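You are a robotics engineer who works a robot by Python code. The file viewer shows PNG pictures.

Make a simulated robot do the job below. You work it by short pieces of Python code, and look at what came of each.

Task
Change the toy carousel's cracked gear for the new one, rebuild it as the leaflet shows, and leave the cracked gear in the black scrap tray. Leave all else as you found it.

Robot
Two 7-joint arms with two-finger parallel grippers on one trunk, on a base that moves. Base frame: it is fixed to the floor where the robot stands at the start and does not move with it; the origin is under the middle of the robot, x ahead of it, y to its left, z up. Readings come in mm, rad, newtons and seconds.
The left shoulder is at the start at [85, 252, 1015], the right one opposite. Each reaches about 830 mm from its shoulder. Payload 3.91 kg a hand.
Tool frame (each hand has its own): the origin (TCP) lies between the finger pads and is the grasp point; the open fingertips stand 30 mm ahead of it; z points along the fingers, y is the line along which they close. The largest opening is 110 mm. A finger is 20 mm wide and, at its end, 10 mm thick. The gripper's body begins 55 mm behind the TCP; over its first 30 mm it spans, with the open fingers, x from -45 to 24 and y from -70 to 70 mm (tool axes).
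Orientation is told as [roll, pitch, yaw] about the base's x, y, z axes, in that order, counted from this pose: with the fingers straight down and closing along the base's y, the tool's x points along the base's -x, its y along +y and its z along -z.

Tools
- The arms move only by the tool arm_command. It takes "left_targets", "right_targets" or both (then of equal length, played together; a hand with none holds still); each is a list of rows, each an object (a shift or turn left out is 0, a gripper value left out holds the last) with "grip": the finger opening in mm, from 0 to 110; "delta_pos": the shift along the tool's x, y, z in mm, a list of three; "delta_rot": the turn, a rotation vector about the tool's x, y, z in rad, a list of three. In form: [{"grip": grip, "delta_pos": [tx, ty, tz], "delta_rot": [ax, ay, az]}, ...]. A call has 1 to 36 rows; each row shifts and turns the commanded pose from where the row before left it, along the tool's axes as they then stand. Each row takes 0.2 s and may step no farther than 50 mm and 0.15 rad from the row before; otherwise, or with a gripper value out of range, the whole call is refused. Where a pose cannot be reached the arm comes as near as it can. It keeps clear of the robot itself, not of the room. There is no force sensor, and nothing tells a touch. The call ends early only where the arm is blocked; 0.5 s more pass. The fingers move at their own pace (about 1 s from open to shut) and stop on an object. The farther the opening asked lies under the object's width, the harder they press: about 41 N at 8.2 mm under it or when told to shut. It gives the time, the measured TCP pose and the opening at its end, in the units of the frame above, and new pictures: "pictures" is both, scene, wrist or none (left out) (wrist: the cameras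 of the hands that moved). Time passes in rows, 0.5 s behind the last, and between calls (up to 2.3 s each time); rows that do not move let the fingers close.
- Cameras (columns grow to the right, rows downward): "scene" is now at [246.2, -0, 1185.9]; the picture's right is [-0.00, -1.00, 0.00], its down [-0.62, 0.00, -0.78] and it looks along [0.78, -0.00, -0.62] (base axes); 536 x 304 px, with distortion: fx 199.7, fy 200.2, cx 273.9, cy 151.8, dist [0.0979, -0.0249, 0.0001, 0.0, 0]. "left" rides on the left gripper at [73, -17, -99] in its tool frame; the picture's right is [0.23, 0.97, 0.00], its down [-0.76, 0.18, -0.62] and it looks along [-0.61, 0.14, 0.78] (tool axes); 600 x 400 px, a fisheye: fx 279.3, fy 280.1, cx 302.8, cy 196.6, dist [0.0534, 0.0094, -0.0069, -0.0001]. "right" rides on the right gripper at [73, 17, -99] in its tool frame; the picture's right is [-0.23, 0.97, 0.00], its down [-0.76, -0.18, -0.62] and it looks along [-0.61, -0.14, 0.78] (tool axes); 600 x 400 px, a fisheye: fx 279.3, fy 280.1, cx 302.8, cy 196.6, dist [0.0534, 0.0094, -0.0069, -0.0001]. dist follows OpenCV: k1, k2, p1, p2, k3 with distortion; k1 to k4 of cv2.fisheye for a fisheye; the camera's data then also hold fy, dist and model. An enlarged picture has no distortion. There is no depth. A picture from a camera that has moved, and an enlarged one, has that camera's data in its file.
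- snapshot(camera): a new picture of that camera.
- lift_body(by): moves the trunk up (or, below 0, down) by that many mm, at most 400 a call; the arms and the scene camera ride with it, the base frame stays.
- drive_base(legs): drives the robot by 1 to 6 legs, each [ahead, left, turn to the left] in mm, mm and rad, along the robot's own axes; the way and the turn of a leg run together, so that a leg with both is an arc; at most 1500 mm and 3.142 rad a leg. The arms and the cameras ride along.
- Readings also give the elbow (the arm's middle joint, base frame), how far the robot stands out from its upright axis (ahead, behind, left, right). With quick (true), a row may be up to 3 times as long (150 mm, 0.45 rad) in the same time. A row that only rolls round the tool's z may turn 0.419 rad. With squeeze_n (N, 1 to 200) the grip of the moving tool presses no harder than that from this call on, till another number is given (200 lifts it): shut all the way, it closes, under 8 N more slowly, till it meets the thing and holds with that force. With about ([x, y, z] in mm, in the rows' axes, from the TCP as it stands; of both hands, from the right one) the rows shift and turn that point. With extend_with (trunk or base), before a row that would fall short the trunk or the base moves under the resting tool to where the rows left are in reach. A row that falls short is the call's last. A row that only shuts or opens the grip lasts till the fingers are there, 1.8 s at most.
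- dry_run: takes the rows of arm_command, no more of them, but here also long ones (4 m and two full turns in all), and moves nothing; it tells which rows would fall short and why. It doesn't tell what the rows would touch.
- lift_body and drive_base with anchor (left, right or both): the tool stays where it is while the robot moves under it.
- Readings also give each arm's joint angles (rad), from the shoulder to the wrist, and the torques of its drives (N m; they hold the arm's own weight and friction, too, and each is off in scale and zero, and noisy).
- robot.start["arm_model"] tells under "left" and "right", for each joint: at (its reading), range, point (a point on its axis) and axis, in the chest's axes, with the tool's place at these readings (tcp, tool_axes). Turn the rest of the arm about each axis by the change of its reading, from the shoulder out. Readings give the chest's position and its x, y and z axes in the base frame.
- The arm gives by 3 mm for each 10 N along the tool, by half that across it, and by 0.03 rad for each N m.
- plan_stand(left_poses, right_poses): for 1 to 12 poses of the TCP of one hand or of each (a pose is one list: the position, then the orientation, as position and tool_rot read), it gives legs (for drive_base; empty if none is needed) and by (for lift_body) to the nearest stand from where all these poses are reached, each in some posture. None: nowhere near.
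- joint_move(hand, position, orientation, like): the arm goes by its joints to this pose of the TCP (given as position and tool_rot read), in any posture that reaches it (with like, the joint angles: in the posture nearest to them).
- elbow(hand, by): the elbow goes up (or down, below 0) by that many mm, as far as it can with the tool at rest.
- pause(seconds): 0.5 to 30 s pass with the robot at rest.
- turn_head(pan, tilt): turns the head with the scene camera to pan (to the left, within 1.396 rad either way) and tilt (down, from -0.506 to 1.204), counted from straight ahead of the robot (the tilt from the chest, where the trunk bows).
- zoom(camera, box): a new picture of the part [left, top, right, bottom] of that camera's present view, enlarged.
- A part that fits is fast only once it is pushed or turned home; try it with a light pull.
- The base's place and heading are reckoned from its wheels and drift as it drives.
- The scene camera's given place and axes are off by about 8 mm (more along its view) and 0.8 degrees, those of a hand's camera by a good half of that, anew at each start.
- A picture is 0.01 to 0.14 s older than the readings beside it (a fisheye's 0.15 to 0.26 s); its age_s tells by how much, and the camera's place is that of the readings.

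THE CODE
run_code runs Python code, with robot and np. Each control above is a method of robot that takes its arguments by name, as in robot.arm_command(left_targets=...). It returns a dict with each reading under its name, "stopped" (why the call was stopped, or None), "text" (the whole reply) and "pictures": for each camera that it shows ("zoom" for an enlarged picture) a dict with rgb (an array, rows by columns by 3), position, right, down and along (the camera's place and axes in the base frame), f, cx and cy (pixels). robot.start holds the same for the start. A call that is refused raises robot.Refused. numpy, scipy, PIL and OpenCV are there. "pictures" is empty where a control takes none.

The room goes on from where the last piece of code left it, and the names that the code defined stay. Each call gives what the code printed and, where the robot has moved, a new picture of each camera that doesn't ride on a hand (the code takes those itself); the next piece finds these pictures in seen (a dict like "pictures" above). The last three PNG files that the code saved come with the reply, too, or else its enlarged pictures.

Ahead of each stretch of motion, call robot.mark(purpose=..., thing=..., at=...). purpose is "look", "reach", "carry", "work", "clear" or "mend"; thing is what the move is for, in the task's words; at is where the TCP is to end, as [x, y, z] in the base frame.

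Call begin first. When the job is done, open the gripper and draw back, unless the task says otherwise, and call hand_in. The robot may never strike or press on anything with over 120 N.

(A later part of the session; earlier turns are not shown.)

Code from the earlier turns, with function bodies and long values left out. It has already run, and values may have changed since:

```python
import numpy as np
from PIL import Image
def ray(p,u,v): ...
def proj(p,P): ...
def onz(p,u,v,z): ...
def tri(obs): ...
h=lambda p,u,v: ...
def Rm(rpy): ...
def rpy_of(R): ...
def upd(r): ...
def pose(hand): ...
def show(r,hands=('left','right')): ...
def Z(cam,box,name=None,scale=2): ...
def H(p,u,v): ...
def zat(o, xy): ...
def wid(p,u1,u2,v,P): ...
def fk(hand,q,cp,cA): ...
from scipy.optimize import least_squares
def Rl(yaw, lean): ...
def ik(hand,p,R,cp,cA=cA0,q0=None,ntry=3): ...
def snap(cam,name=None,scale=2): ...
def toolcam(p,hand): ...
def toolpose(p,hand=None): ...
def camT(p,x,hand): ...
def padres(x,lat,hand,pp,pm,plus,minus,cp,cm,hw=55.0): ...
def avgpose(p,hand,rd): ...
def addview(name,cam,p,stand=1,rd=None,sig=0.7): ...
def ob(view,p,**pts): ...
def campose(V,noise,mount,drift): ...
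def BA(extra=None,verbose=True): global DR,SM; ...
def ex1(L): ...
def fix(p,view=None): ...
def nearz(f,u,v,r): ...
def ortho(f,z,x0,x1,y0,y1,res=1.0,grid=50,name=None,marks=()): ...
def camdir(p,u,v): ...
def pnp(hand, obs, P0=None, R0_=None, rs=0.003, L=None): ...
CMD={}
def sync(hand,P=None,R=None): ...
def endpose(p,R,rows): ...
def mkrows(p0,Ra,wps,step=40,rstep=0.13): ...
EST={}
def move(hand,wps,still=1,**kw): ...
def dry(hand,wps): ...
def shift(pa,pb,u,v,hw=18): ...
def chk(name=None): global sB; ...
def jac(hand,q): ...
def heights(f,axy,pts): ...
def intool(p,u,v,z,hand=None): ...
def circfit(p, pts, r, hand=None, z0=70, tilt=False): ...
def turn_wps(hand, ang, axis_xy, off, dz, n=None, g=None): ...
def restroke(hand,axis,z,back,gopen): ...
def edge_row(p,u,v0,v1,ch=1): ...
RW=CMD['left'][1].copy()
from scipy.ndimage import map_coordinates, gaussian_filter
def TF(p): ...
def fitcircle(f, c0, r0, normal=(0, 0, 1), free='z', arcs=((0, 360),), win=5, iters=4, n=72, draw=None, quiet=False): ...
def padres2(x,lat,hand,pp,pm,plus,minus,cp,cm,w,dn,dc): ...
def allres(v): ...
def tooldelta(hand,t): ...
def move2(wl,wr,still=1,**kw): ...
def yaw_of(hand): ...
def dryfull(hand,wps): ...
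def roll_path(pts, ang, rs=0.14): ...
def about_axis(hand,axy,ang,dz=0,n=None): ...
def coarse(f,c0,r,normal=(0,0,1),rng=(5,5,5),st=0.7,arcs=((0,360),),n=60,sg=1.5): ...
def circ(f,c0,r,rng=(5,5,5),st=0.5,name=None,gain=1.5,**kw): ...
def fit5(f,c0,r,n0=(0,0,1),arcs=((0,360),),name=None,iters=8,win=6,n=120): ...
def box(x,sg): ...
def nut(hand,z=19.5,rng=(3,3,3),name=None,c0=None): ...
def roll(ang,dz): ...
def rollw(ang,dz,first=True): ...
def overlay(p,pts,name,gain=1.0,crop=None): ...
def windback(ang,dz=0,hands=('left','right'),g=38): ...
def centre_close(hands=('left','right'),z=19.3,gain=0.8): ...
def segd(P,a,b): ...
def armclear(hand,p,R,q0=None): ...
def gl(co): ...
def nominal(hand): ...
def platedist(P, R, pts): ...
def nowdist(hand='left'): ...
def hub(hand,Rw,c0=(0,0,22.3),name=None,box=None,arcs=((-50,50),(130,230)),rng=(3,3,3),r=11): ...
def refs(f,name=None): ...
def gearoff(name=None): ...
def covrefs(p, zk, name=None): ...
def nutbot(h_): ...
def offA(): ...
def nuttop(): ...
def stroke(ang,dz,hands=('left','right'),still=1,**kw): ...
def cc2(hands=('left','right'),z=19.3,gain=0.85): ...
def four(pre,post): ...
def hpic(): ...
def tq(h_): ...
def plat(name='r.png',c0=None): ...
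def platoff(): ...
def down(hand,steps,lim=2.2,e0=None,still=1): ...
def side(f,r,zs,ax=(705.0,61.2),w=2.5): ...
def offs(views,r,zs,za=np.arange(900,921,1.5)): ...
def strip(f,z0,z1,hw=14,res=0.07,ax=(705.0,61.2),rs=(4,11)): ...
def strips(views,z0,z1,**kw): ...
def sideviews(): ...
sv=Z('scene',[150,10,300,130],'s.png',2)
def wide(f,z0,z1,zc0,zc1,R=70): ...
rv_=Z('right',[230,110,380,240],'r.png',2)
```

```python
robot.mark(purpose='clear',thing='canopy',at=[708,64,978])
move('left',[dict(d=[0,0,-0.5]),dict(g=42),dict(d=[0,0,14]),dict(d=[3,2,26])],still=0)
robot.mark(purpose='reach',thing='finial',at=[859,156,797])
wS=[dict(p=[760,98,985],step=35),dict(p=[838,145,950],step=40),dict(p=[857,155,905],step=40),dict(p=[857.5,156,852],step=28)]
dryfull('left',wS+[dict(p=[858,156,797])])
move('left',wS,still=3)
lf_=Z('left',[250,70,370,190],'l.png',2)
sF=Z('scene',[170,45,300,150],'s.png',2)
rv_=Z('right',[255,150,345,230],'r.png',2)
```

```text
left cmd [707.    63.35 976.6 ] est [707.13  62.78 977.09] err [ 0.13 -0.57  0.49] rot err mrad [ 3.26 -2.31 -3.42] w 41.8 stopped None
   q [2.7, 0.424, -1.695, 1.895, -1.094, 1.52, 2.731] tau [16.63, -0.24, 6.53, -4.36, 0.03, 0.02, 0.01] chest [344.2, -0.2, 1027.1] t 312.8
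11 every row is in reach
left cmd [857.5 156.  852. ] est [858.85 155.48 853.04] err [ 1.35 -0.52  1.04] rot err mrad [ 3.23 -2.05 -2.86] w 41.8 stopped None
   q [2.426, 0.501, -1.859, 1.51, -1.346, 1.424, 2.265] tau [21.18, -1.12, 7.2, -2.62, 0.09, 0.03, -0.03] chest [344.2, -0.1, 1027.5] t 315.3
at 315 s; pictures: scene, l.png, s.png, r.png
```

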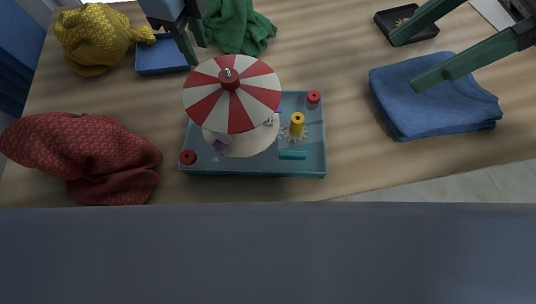

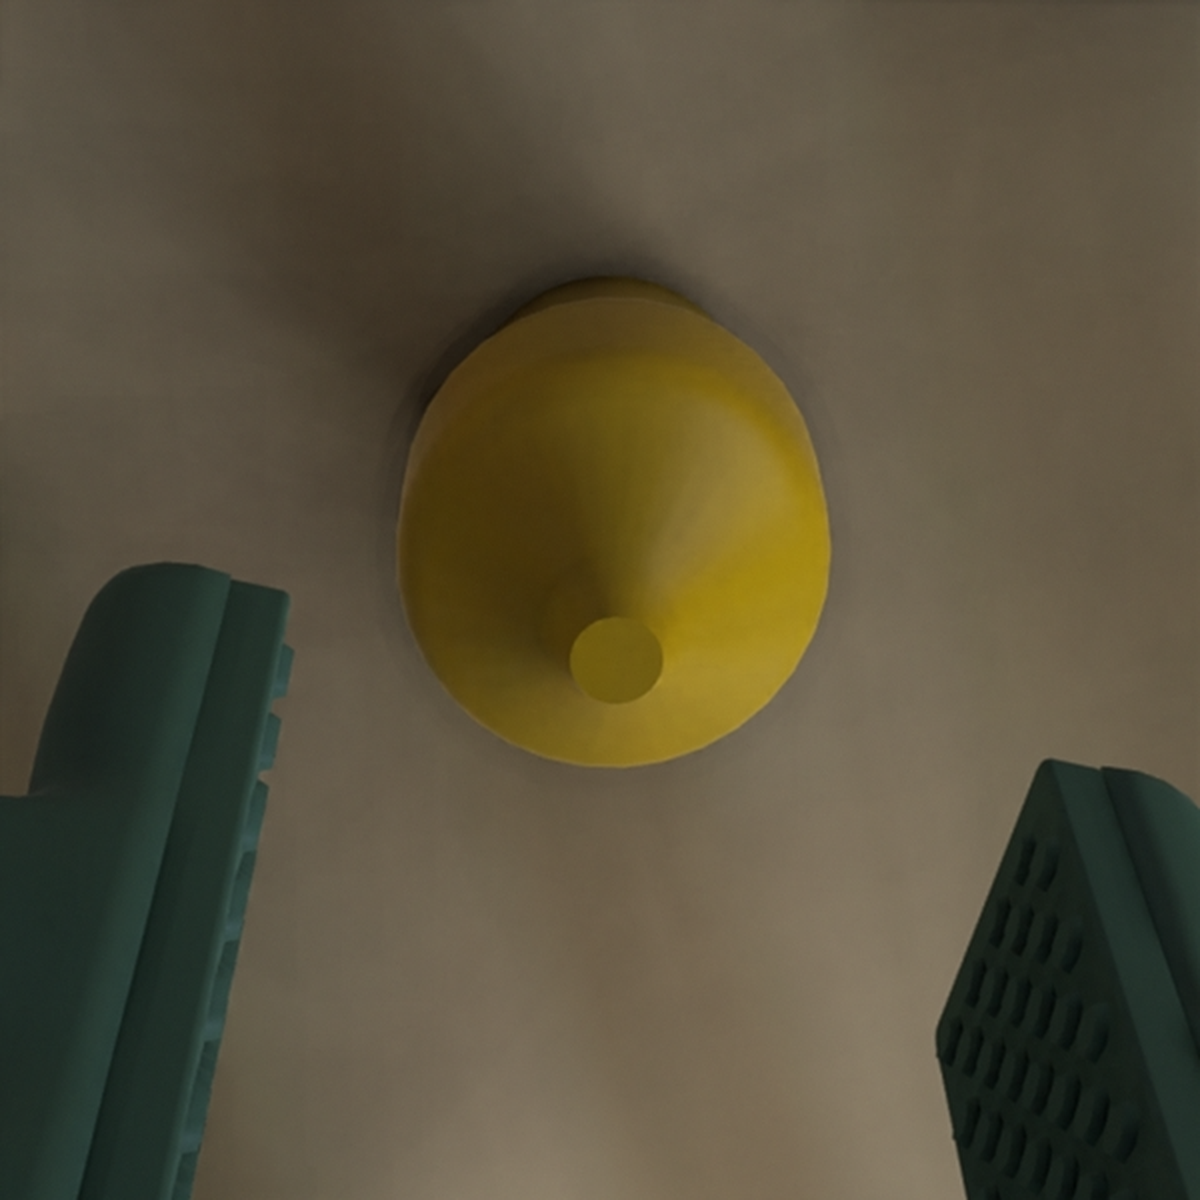

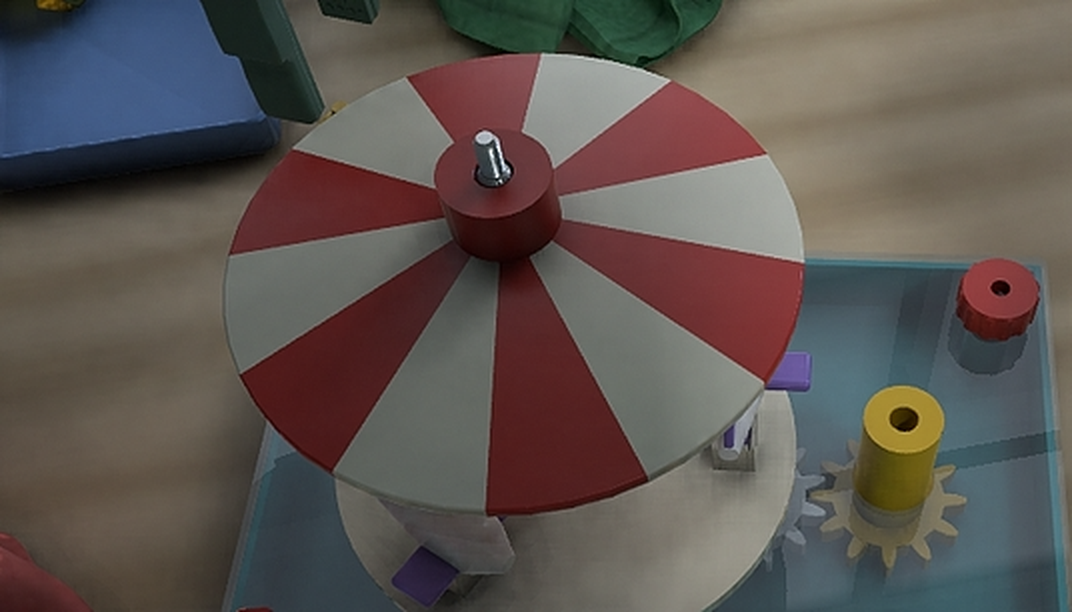

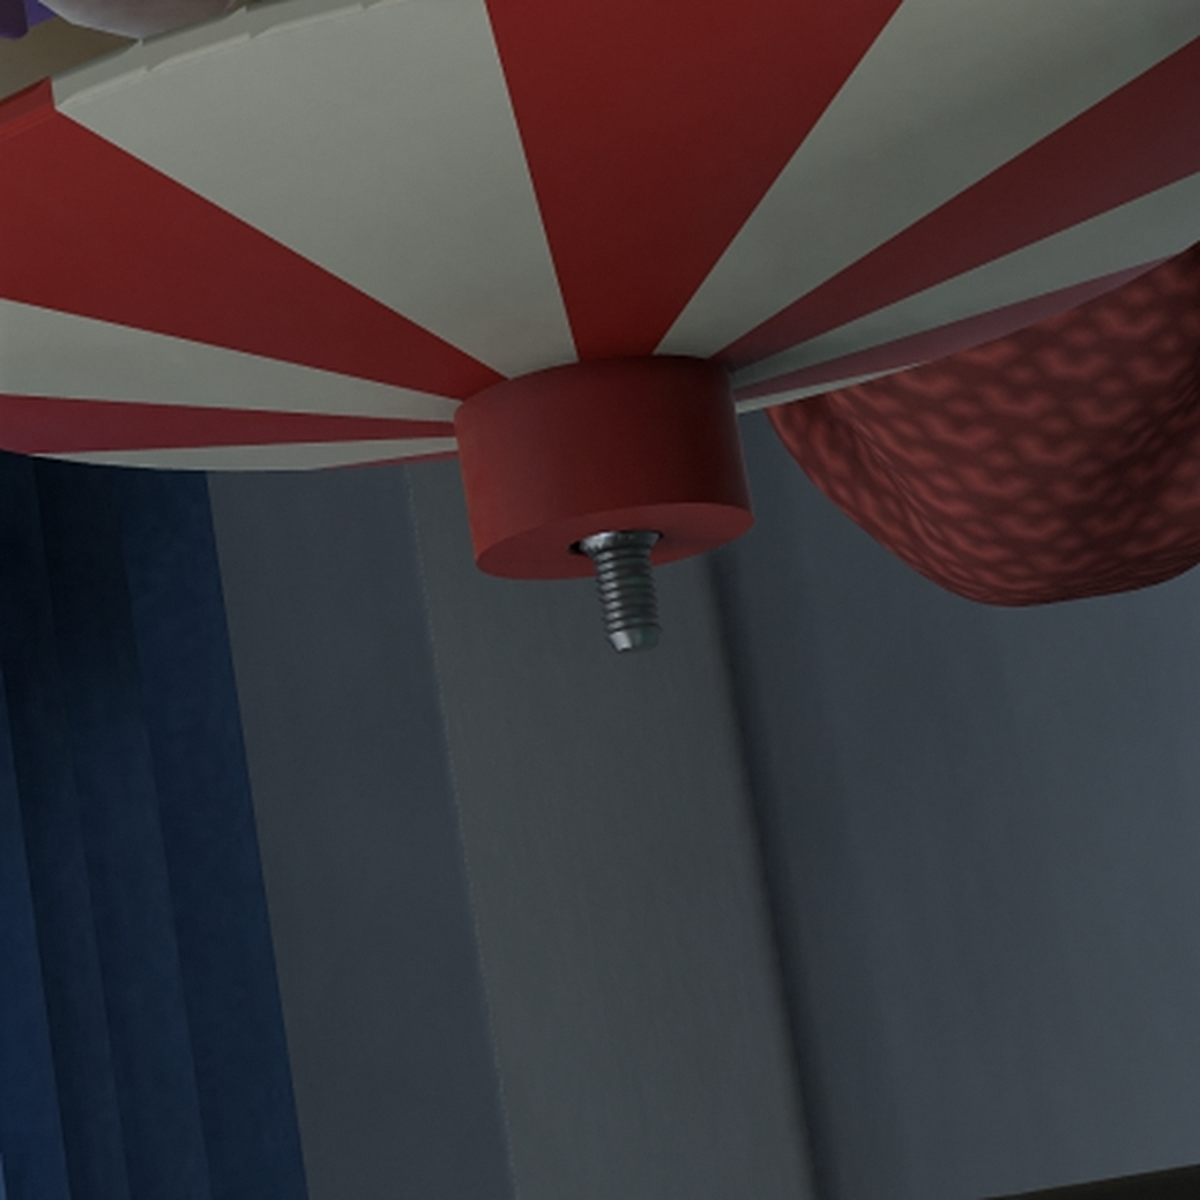

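```python
ff=fix(lf_)
c_f=circ(ff,onz(*H(ff,616,660),802.7),2.9,rng=(.5,.5,0),st=0.1,free='r')
print('base',circ(ff,np.array([c_f[0],c_f[1],759.6]),11,rng=(2,2,0),st=0.1,free='',arcs=((45,105),)))
d_=c_f+[0,0,-5.5]-EST['left'][0];print(d_)
move('left',[dict(d=d_*[1,1,.6],step=35),dict(d=d_*[0,0,.4])],still=3)
lf2_=Z('left',[265,130,365,230],'l.png',2)
```

```text
circle [858.48 156.7  802.7 ] r 2.97 median res px 0.16
circle [858.51 156.58 759.6 ] r 11 median res px 0.24
base [858.51 156.58 759.6 ]
[ -0.37   1.22 -55.84]
left cmd [857.13 157.22 796.16] est [857.4  154.84 798.28] err [ 0.27 -2.38  2.12] rot err mrad [ 3.65 -0.9  -2.61] w 41.8 stopped None
   q [2.339, 0.499, -1.892, 1.517, -1.417, 1.339, 2.281] tau [20.92, -0.62, 7.56, -1.8, -0.06, -0.06, 0.0] chest [344.2, -0.2, 1027.5] t 316.5
at 317 s; pictures: scene, l.png
```

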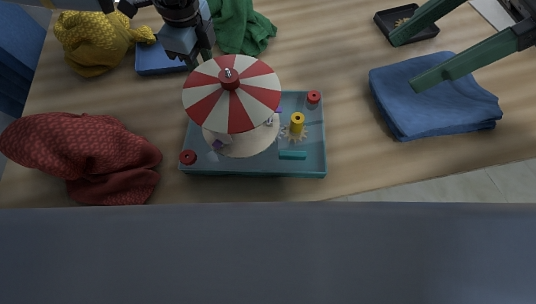

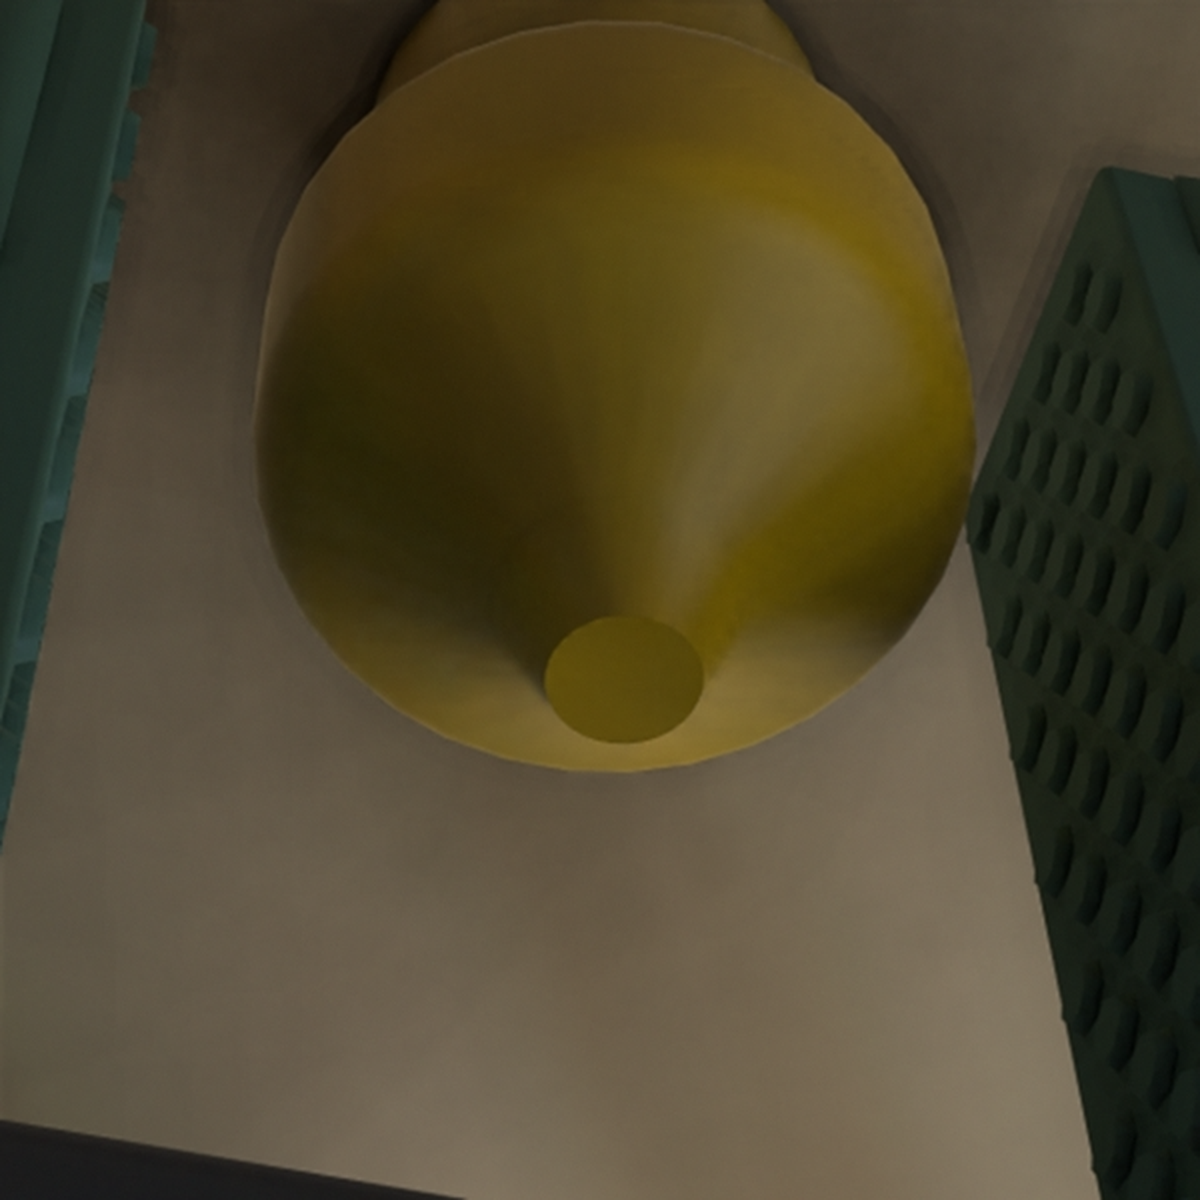

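```python
def edgepts(f,c,r,arcs,win=3):
    an=np.radians(np.concatenate([np.arange(a,b,5) for a,b in arcs]));U=np.stack([np.cos(an),np.sin(an),0*an],1);im=gaussian_filter(f['rgb'].astype(float),(0.9,0.9,0))
    uv=proj(f,c+r*U);tg=proj(f,c+r*np.stack([np.cos(an+.01),np.sin(an+.01),0*an],1))-uv;nn=np.stack([tg[:,1],-tg[:,0]],1);nn/=np.linalg.norm(nn,axis=1)[:,None]
    ts=np.arange(-win,win+.01,.25);S=uv[:,None]+ts[None,:,None]*nn[:,None]
    v=np.stack([map_coordinates(im[...,k_],[S[...,1],S[...,0]],order=1,mode='nearest') for k_ in range(3)],-1)
    g=np.linalg.norm(v[:,4:]-v[:,:-4],axis=-1);i=g.argmax(1)
    return U,uv+ts[i+2][:,None]*nn,nn,((i>0)&(i<g.shape[1]-1))*1.
def multifit(f,c0,parts,free_h=False,name=None,wins=(8,6,4,3,3)):
    c=np.array(c0,float);parts=[list(p) for p in parts]
    for win in wins:
        E=[edgepts(f,c+[0,0,h],r,a,win) for r,h,a in parts]
        def res(x):
            return np.concatenate([w*np.sum((proj(f,(c if free_h else c+x[:3])+[0,0,h+(x[j] if free_h else 0)]+r*U)-e)*nn,1) for j,((r,h,a),(U,e,nn,w)) in enumerate(zip(parts,E))])
        s=least_squares(res,np.zeros(len(parts) if free_h else 3),loss='cauchy',f_scale=0.7)
        if free_h:
            for j in range(len(parts)): parts[j][1]+=s.x[j]
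        else: c=c+s.x
    if name: overlay(f,[proj(f,c+[0,0,h]+r*U) for (r,h,a),(U,e,nn,w) in zip(parts,E)],name,1.6)
    print('fit',c.round(2),[round(p[1],2) for p in parts],'med',np.median(abs(s.fun)).round(2));return c,parts
TFf=TF(lf_);P_,R_=toolpose(lf_,'left')
c0_=circ(TFf,onz(*H(TFf,616,660),853.04-802.7),2.97,rng=(.5,.5,0),st=0.1,free='')
FP=[(2.97,0,((0,360),)),(15,17,((100,230),)),(15,29,((-70,45),))]
c_,FP=multifit(TFf,c0_,FP,free_h=True,name='l.png',wins=(16,12,8,4,3))
T2=TF(lf2_);c0_=onz(*H(T2,624,680),798.28-802.7)
t_,_=multifit(T2,c0_,FP,name='l2.png')
```

```text
circle [ 0.9  -0.74 50.34] r 2.97 median res px 0.13
fit [ 0.9  -0.74 50.34] [np.float64(0.02), np.float64(14.47), np.float64(29.22)] med 0.25
fit [ 1.14  0.77 -4.42] [np.float64(0.02), np.float64(14.47), np.float64(29.22)] med 0.26
at 317 s; pictures: l.png, l2.png
```

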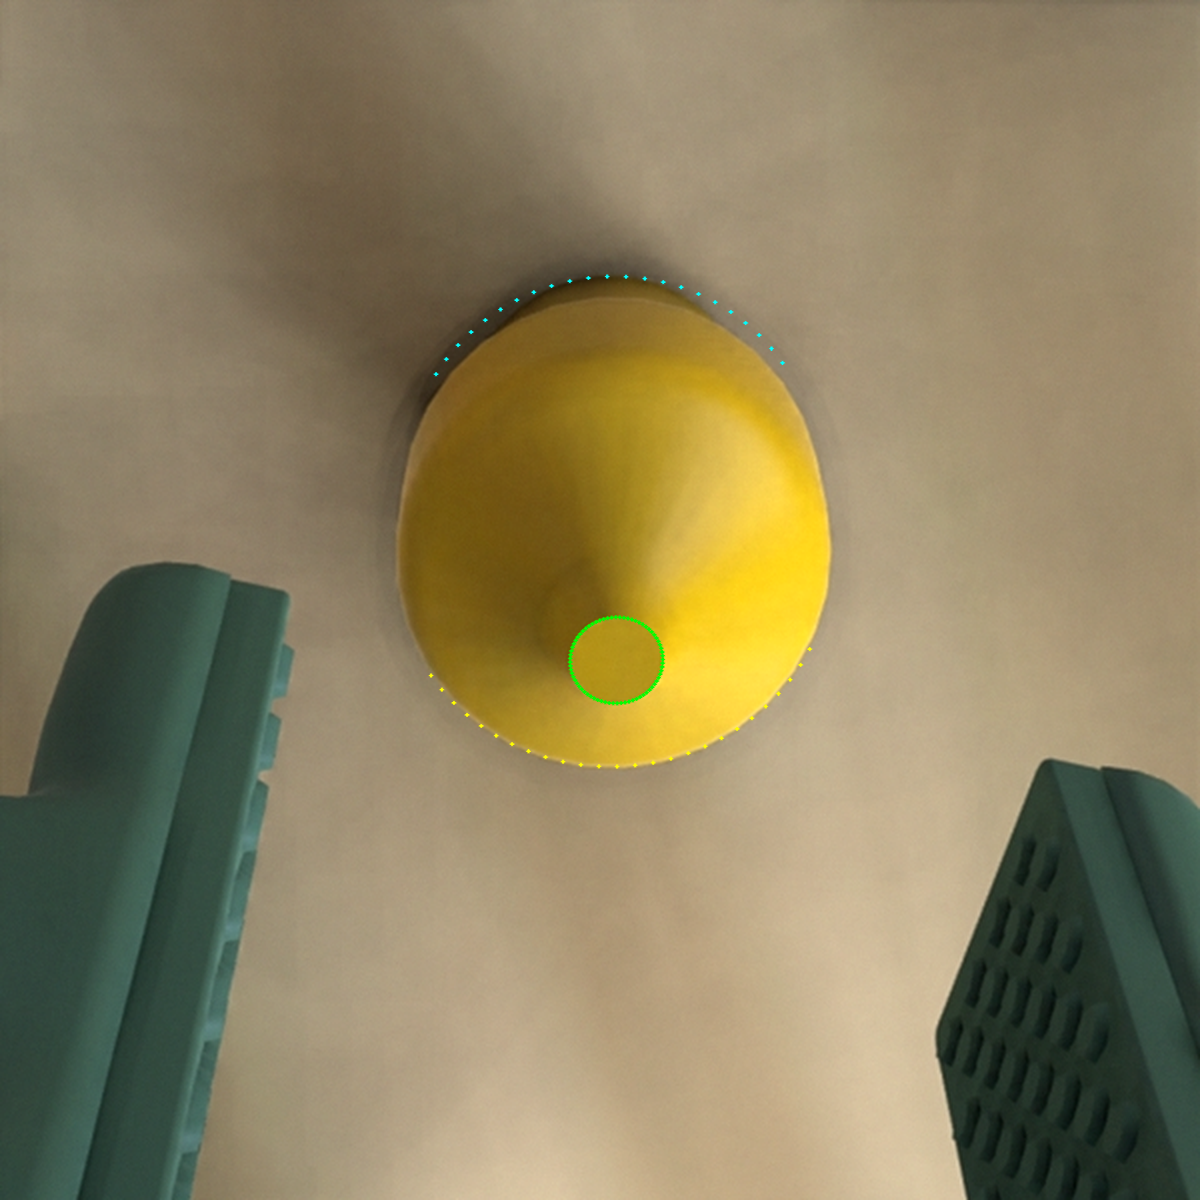

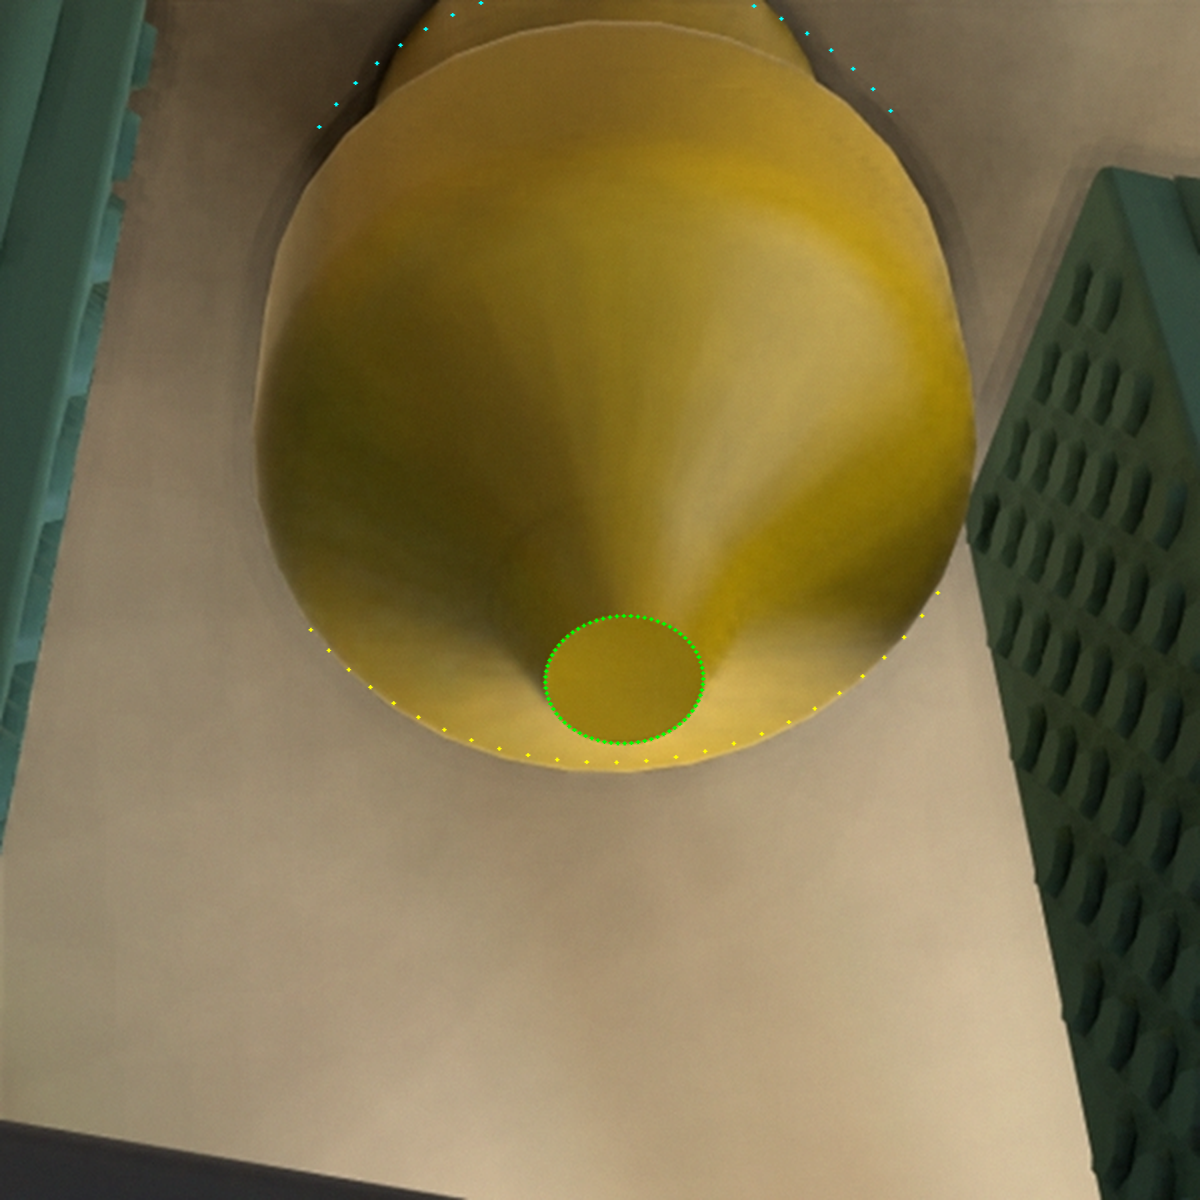

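```python
def fin(name=None,c0=(0,0,-5.5)):
    f=TF(Z('left',[275,150,355,230],None,2))
    c=coarse(f,np.array(c0,float),2.97,rng=(3.5,3.5,0),st=0.15,sg=1.0);c,_=multifit(f,c,[(2.97,0,((0,360),))],name=name,wins=(5,4,3,3));return c
t_=fin();print(t_)
move('left',[dict(d=0.85*tooldelta('left',[1.14,0.77,1.1]),g=36),dict(g=0)],still=1,squeeze_n=200)
robot.mark(purpose='carry',thing='finial',at=[704.5,61,965])
tg_=np.array([703.9,61.6,979.5])
wS=[dict(d=[0,0,12]),dict(d=[0,0,75],step=38),dict(p=[845,147,955],step=40),dict(p=[800,120,990],step=35),dict(p=tg_+[18,11,12],step=45),dict(p=tg_+[2,1,6],step=20),dict(p=tg_,step=10)]
dryfull('left',wS+[dict(p=tg_-[0,0,20],step=30)])
move('left',wS,still=3)
FT_=fin('l.png');print(EST['left'][0]+EST['left'][1]@(FT_+[0,0,43.1]))
strips(sideviews(),912,957)
```

```text
fit [ 1.53  0.65 -4.96] [0] med 0.24
[ 1.53  0.65 -4.96]
left cmd [858.01 157.99 795.22] est [857.87 157.23 797.09] err [-0.14 -0.75  1.86] rot err mrad [ 3.27 -2.7  -3.42] w 28.1 stopped None
   q [2.335, 0.501, -1.892, 1.513, -1.419, 1.337, 2.278] tau [20.49, -0.52, 6.9, -2.15, -0.05, 0.06, -0.05] chest [344.1, -0.2, 1027.5] t 317.4
13 every row is in reach
left cmd [703.9  61.6 979.5] est [704.54  62.38 979.63] err [0.64 0.78 0.13] rot err mrad [ 2.73 -1.73 -2.55] w 28.1 stopped None
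   q [2.705, 0.424, -1.686, 1.902, -1.087, 1.524, 2.742] tau [17.11, 0.12, 6.91, -4.47, 0.07, 0.06, -0.05] chest [344.3, -0.1, 1026.8] t 320.5
fit [ 0.41 -0.01 -5.57] [0] med 0.22
[704.71  62.88 942.1 ]
at 321 s; pictures: scene, l.png, o.png
```

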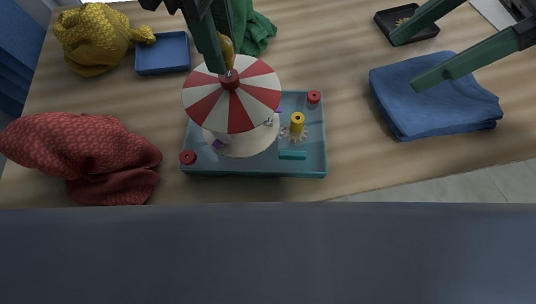

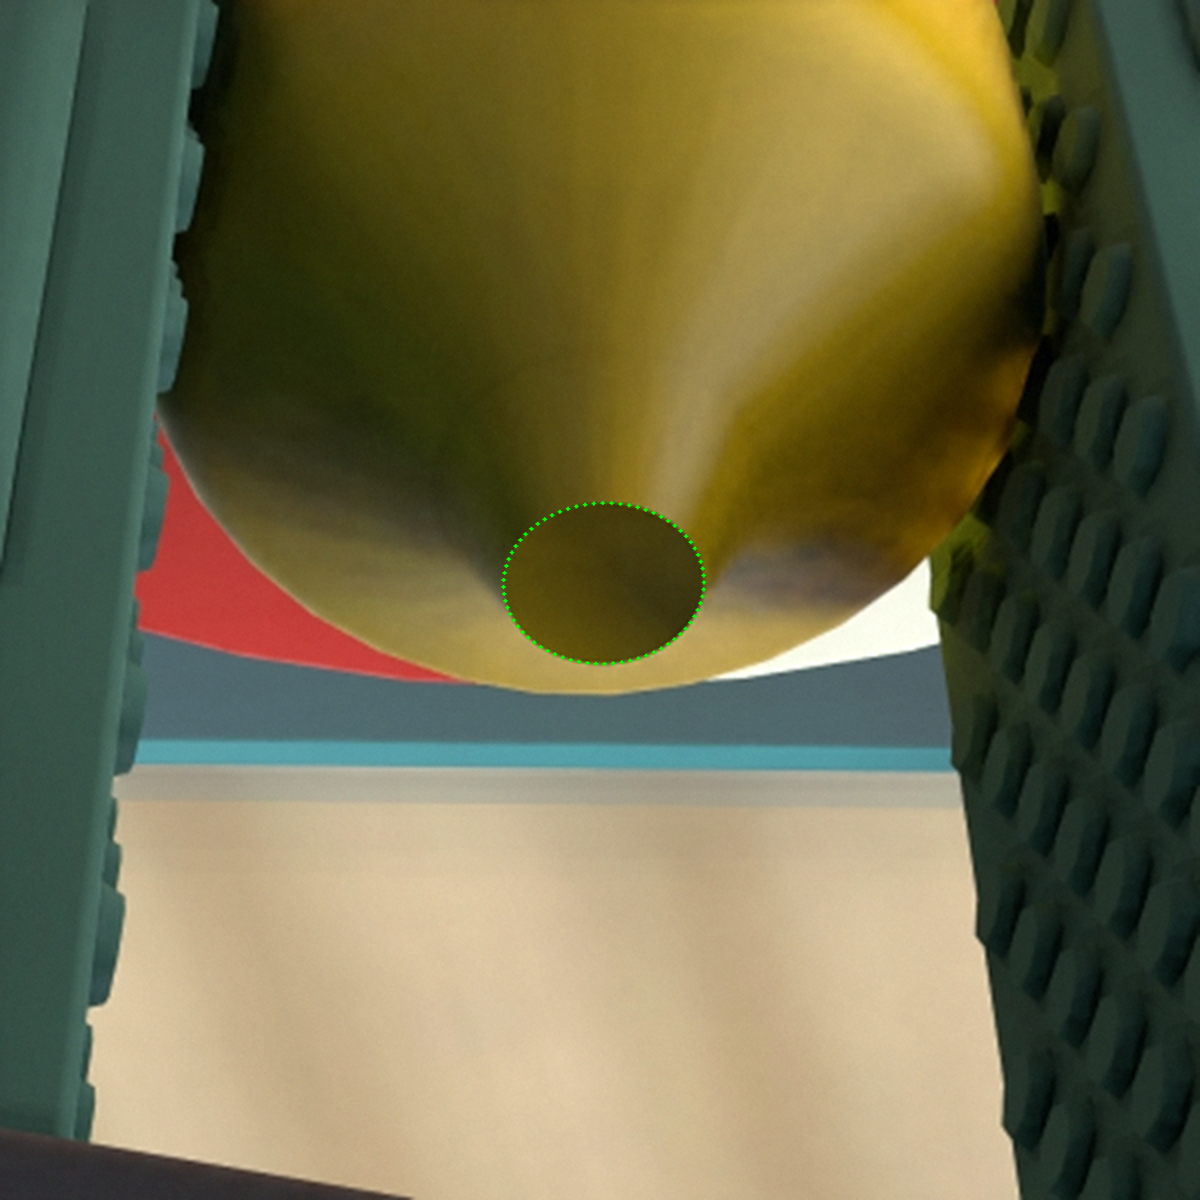

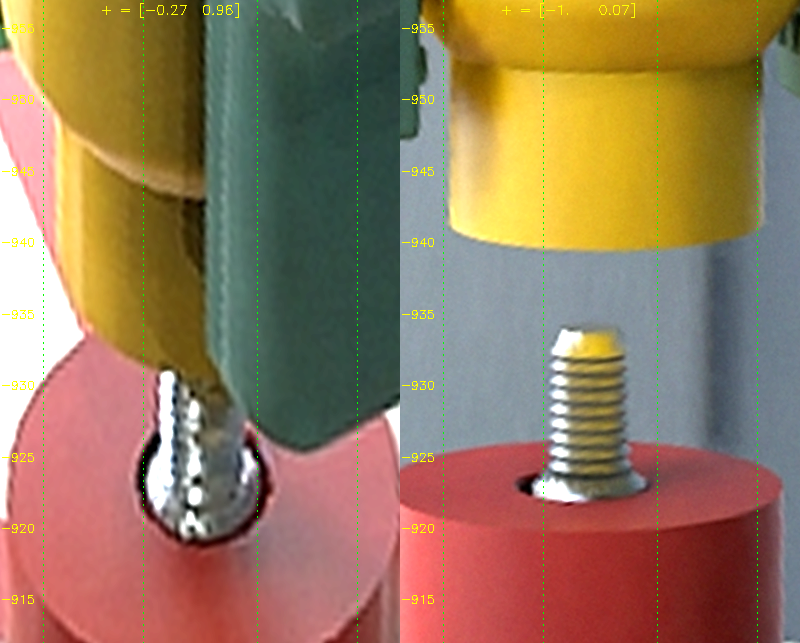

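```python
move('left',[dict(d=[1.1,-0.35,-2.5]),dict(d=[0,0,-2])],still=3)
strips(sideviews(),912,957)
```

```text
left cmd [705.    61.25 975.  ] est [705.05  61.17 974.19] err [ 0.05 -0.08 -0.81] rot err mrad [ 3.19 -2.2  -3.03] w 28.1 stopped None
   q [2.71, 0.421, -1.707, 1.904, -1.089, 1.504, 2.737] tau [16.58, 0.08, 6.79, -4.63, 0.07, 0.08, -0.03] chest [344.3, -0.1, 1026.9] t 321.6
at 322 s; pictures: scene, o.png
```

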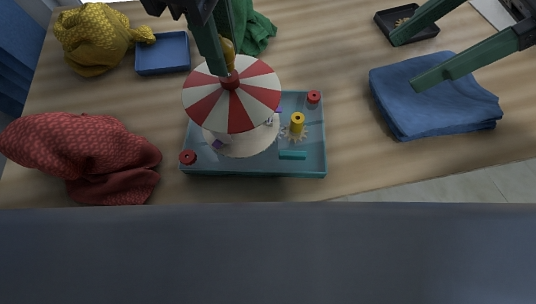

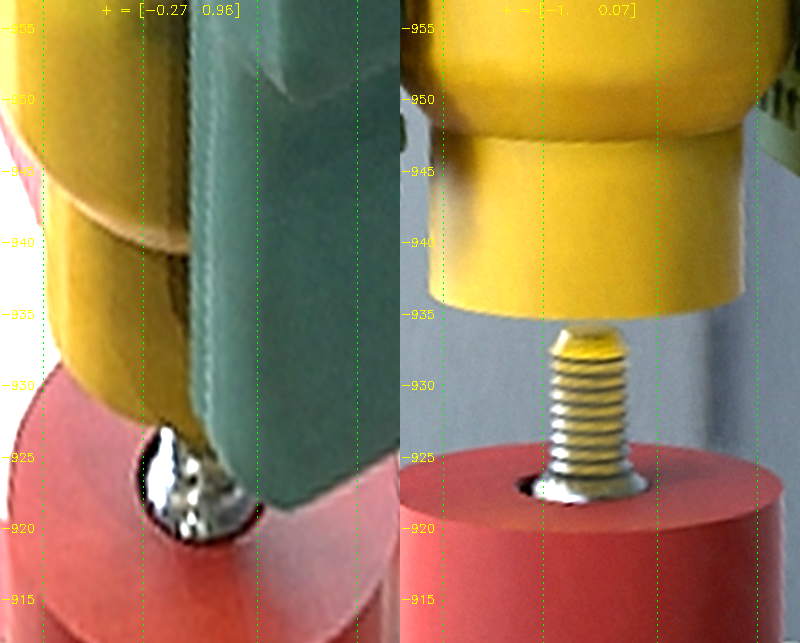

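```python
ok=down('left',[[[-0.1,0.15,-2],[0,0,-1.5],[0,0,-1.5]],[[0,0,-3],[0,0,-2.8]]],e0=-0.4,lim=2.2,still=2)
strips(sideviews(),912,957)
```

```text
[704.9  61.4 970. ] err [ 0.54 -0.82 -0.3 ] rot [ 3.74 -2.62 -3.11] [16.3, 0.03, 6.79, -4.38, 0.07, 0.02, -0.04] None
[704.9  61.4 964.2] err [0.4  0.24 0.58] rot [ 3.35 -2.62 -3.61] [15.23, -0.67, 5.72, -4.71, -0.35, -0.12, -0.08] None
at 324 s; pictures: scene, o.png
```

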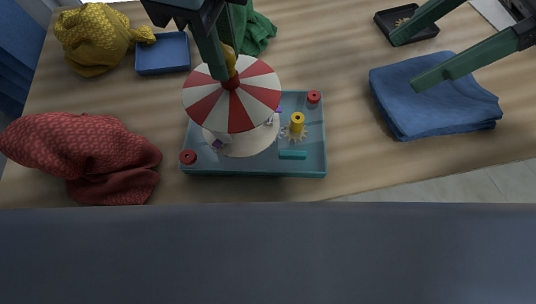

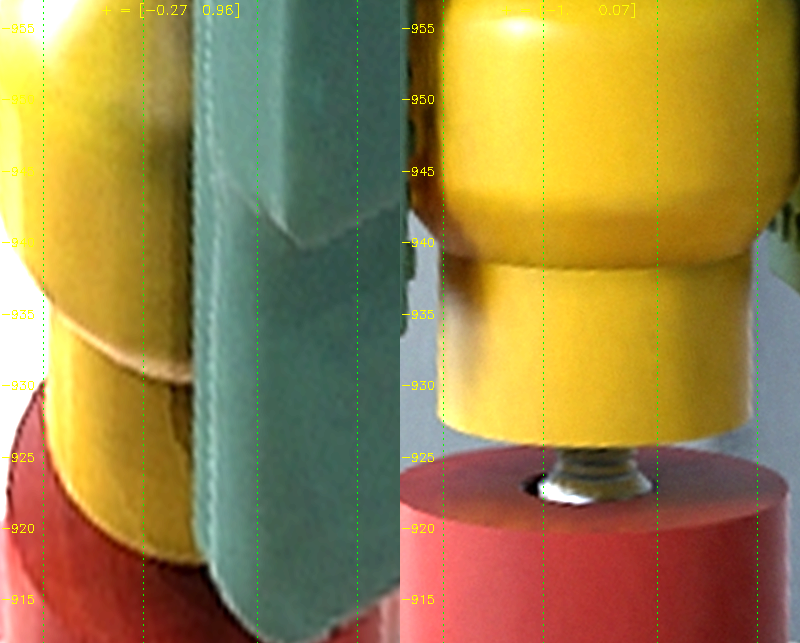

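```python
robot.mark(purpose='work',thing='finial',at=[704.5,61,960.5])
TURN3=0.
def fstroke(ang,dz,pre=0,still=1,**kw):
    global TURN3
    p,R=CMD['left'];a_xy=(p+R@np.r_[FT_[:2],0])[:2]
    w=turn_wps('left',ang,a_xy,FT_,dz)
    if pre:
        for i,x in enumerate(w): x['p'][2]+=pre*min(1,(i+1)/2)
    r=move('left',w,still=still,**kw);TURN3+=ang;print('turns',round(TURN3/6.283,2),'tq',round(tq('left'),2));return r
def finview(): return fix(Z('right',[270,160,340,230],None,2))
v0=finview()
fstroke(-5.42,-0.9,pre=-1.0,still=2,squeeze_n=25)
v1=finview();strips([v0,v1],912,957)
```

```text
left cmd [705.24  61.46 962.3 ] est [703.4   60.58 964.66] err [-1.83 -0.88  2.36] rot err mrad [-3.24  0.76  1.42] w 28.4 stopped None
   q [2.365, 0.414, -1.351, 1.918, -1.304, 1.782, -2.559] tau [15.81, -0.34, 5.66, -3.58, -0.81, -0.27, -0.11] chest [343.9, -0.3, 1028.1] t 326.9
turns -0.86 tq 0.07
at 327 s; pictures: scene, o.png
```

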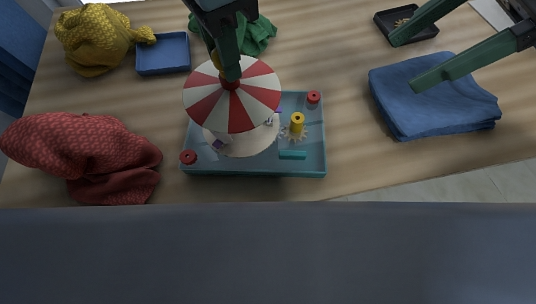

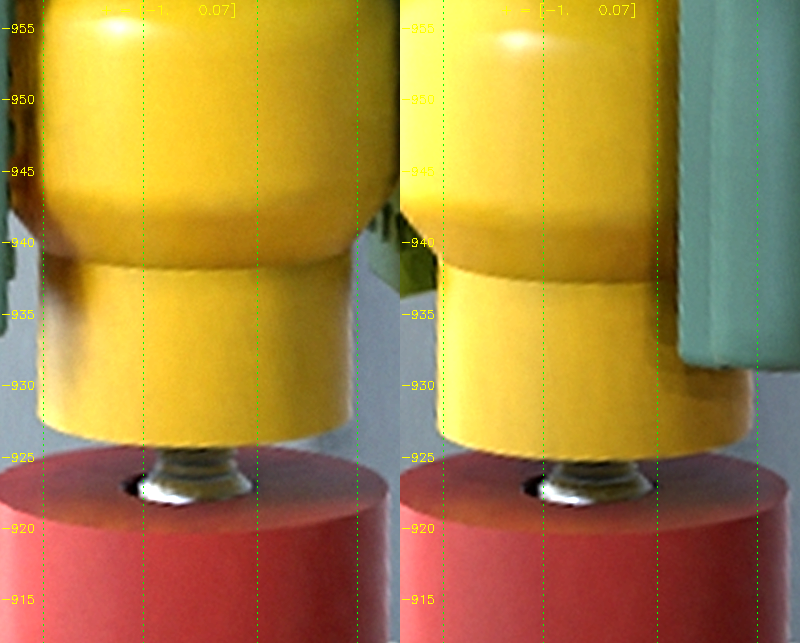

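```python
def fback(ang,dz):
    move('left',[dict(d=[0,0,dz],g=42),dict(g=42)]+roll(ang,0),still=3)
    t=fin('l.png');print('tip world',EST['left'][0]+EST['left'][1]@t);return t
t_=fback(5.42,1.6)
```

```text
left cmd [705.24  61.46 963.9 ] est [706.02  60.19 964.15] err [ 0.78 -1.27  0.25] rot err mrad [ 1.97 -2.34  1.53] w 42.3 stopped None
   q [2.71, 0.417, -1.745, 1.916, -1.1, 1.466, 2.74] tau [16.12, -0.27, 7.07, -4.51, 0.05, 0.1, -0.05] chest [345.3, 0.4, 1028.6] t 330.8
fit [ 0.32 -1.26 -6.9 ] [0] med 0.01
tip world [704.86  60.82 971.05]
at 331 s; pictures: scene, l.png
```

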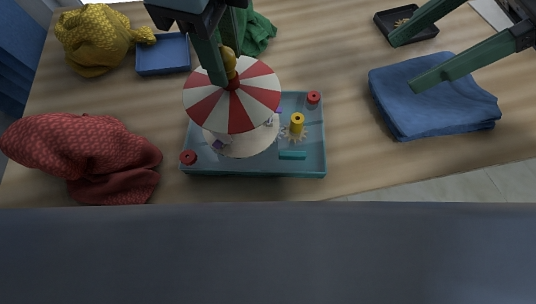

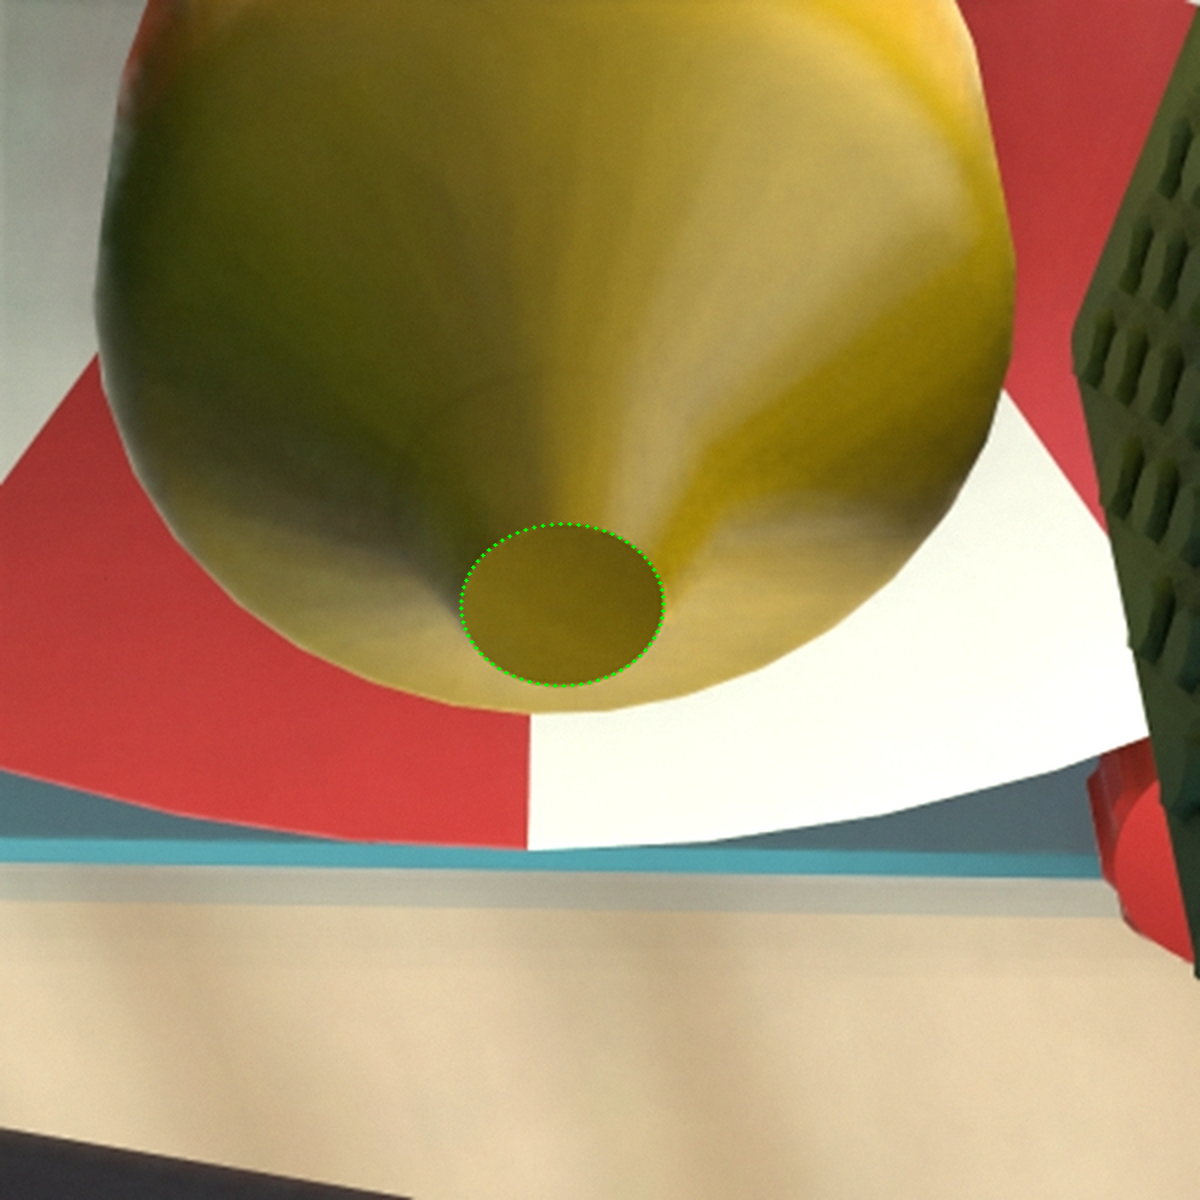

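```python
def calibpart(f,c,r,h,arcs):
    for win in (12,8,5,3,3):
        U,e,nn,w=edgepts(f,c+[0,0,h],r,arcs,win)
        s=least_squares(lambda x:w*np.sum((proj(f,c+[0,0,h+x[1]]+(r+x[0])*U)-e)*nn,1),np.zeros(2),loss='cauchy',f_scale=0.7);r+=s.x[0];h+=s.x[1]
    print(r,h,np.median(abs(s.fun)));return (r,h,arcs)
cT=np.array([1.14,0.77,-4.42])
FP=[(2.97,0,((0,360),)),calibpart(T2,cT,14.8,13.8,((95,240),)),calibpart(T2,cT,15,25.5,((-75,50),))]
def fin(name=None,c0=(0,0,-5.5)):
    f=TF(Z('left',[265,130,365,230],None,2))
    c=coarse(f,np.array(c0,float),2.97,rng=(3.5,3.5,0),st=0.15,sg=1.0);c,_=multifit(f,c,FP,name=name,wins=(8,6,4,3,3));return c
t_=fin('l.png');print(EST['left'][0]+EST['left'][1]@t_)
```

```text
13.937524970341933 12.438212010831844 0.4039501984314169
14.710175486643626 25.85813506004555 0.3524694027290549
fit [ 0.07 -1.21 -6.56] [0, np.float64(12.44), np.float64(25.86)] med 0.25
[704.86  60.56 970.71]
at 331 s; pictures: l.png
```

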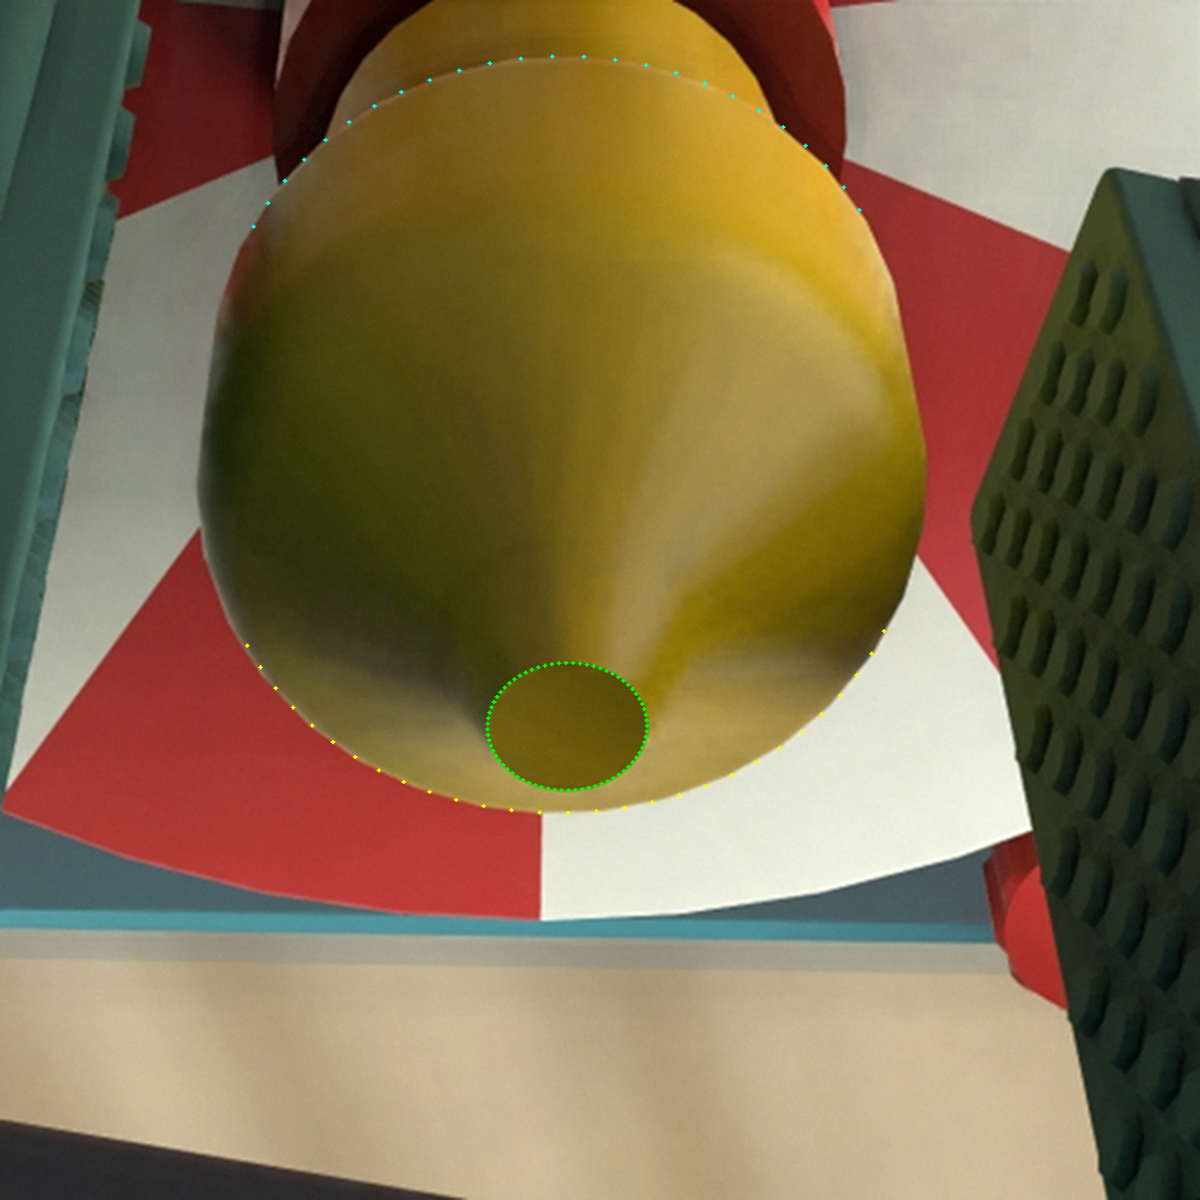

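```python
def fgrip(t):
    global FT_
    e=t-np.array([0,0,-6.0])
    if np.abs(e).max()>3: raise RuntimeError('check')
    move('left',[dict(d=0.85*tooldelta('left',e)),dict(g=0)],still=2,squeeze_n=25);FT_=fin()
fgrip(t_)
fstroke(-5.42,-0.9,pre=-1.3,still=2)
v2=finview();strips([v1,v2],912,957)
t_=fback(5.42,1.3)
```

```text
left cmd [704.26  61.78 964.38] est [705.13  60.95 963.64] err [ 0.86 -0.83 -0.74] rot err mrad [ 2.34 -0.88  2.29] w 28.6 stopped None
   q [2.71, 0.419, -1.744, 1.92, -1.098, 1.466, 2.744] tau [16.44, -0.49, 6.65, -4.36, -0.02, 0.08, -0.04] chest [345.3, 0.4, 1028.6] t 332.1
fit [ 0.5  -0.03 -6.33] [0, np.float64(12.44), np.float64(25.86)] med 0.25
left cmd [704.67  61.88 962.18] est [704.57  61.02 962.65] err [-0.1  -0.86  0.47] rot err mrad [-3.53 -1.64  0.48] w 28.1 stopped None
   q [2.374, 0.417, -1.354, 1.923, -1.3, 1.775, -2.559] tau [15.88, -0.44, 5.72, -2.51, 0.02, 0.84, -0.07] chest [344.7, -0.3, 1025.0] t 335.4
turns -1.73 tq 0.03
left cmd [704.67  61.88 963.48] est [705.17  61.88 961.64] err [ 0.5  -0.   -1.84] rot err mrad [-0.27 -4.56 -2.31] w 42.2 stopped None
   q [2.723, 0.421, -1.752, 1.923, -1.094, 1.457, 2.735] tau [16.83, -0.72, 6.74, -4.52, 0.03, 0.06, -0.06] chest [344.8, -0.2, 1025.1] t 339.3
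fit [-0.9  -0.86 -7.84] [0, np.float64(12.44), np.float64(25.86)] med 0.26
tip world [704.07  61.24 969.48]
at 339 s; pictures: scene, o.png, l.png
```

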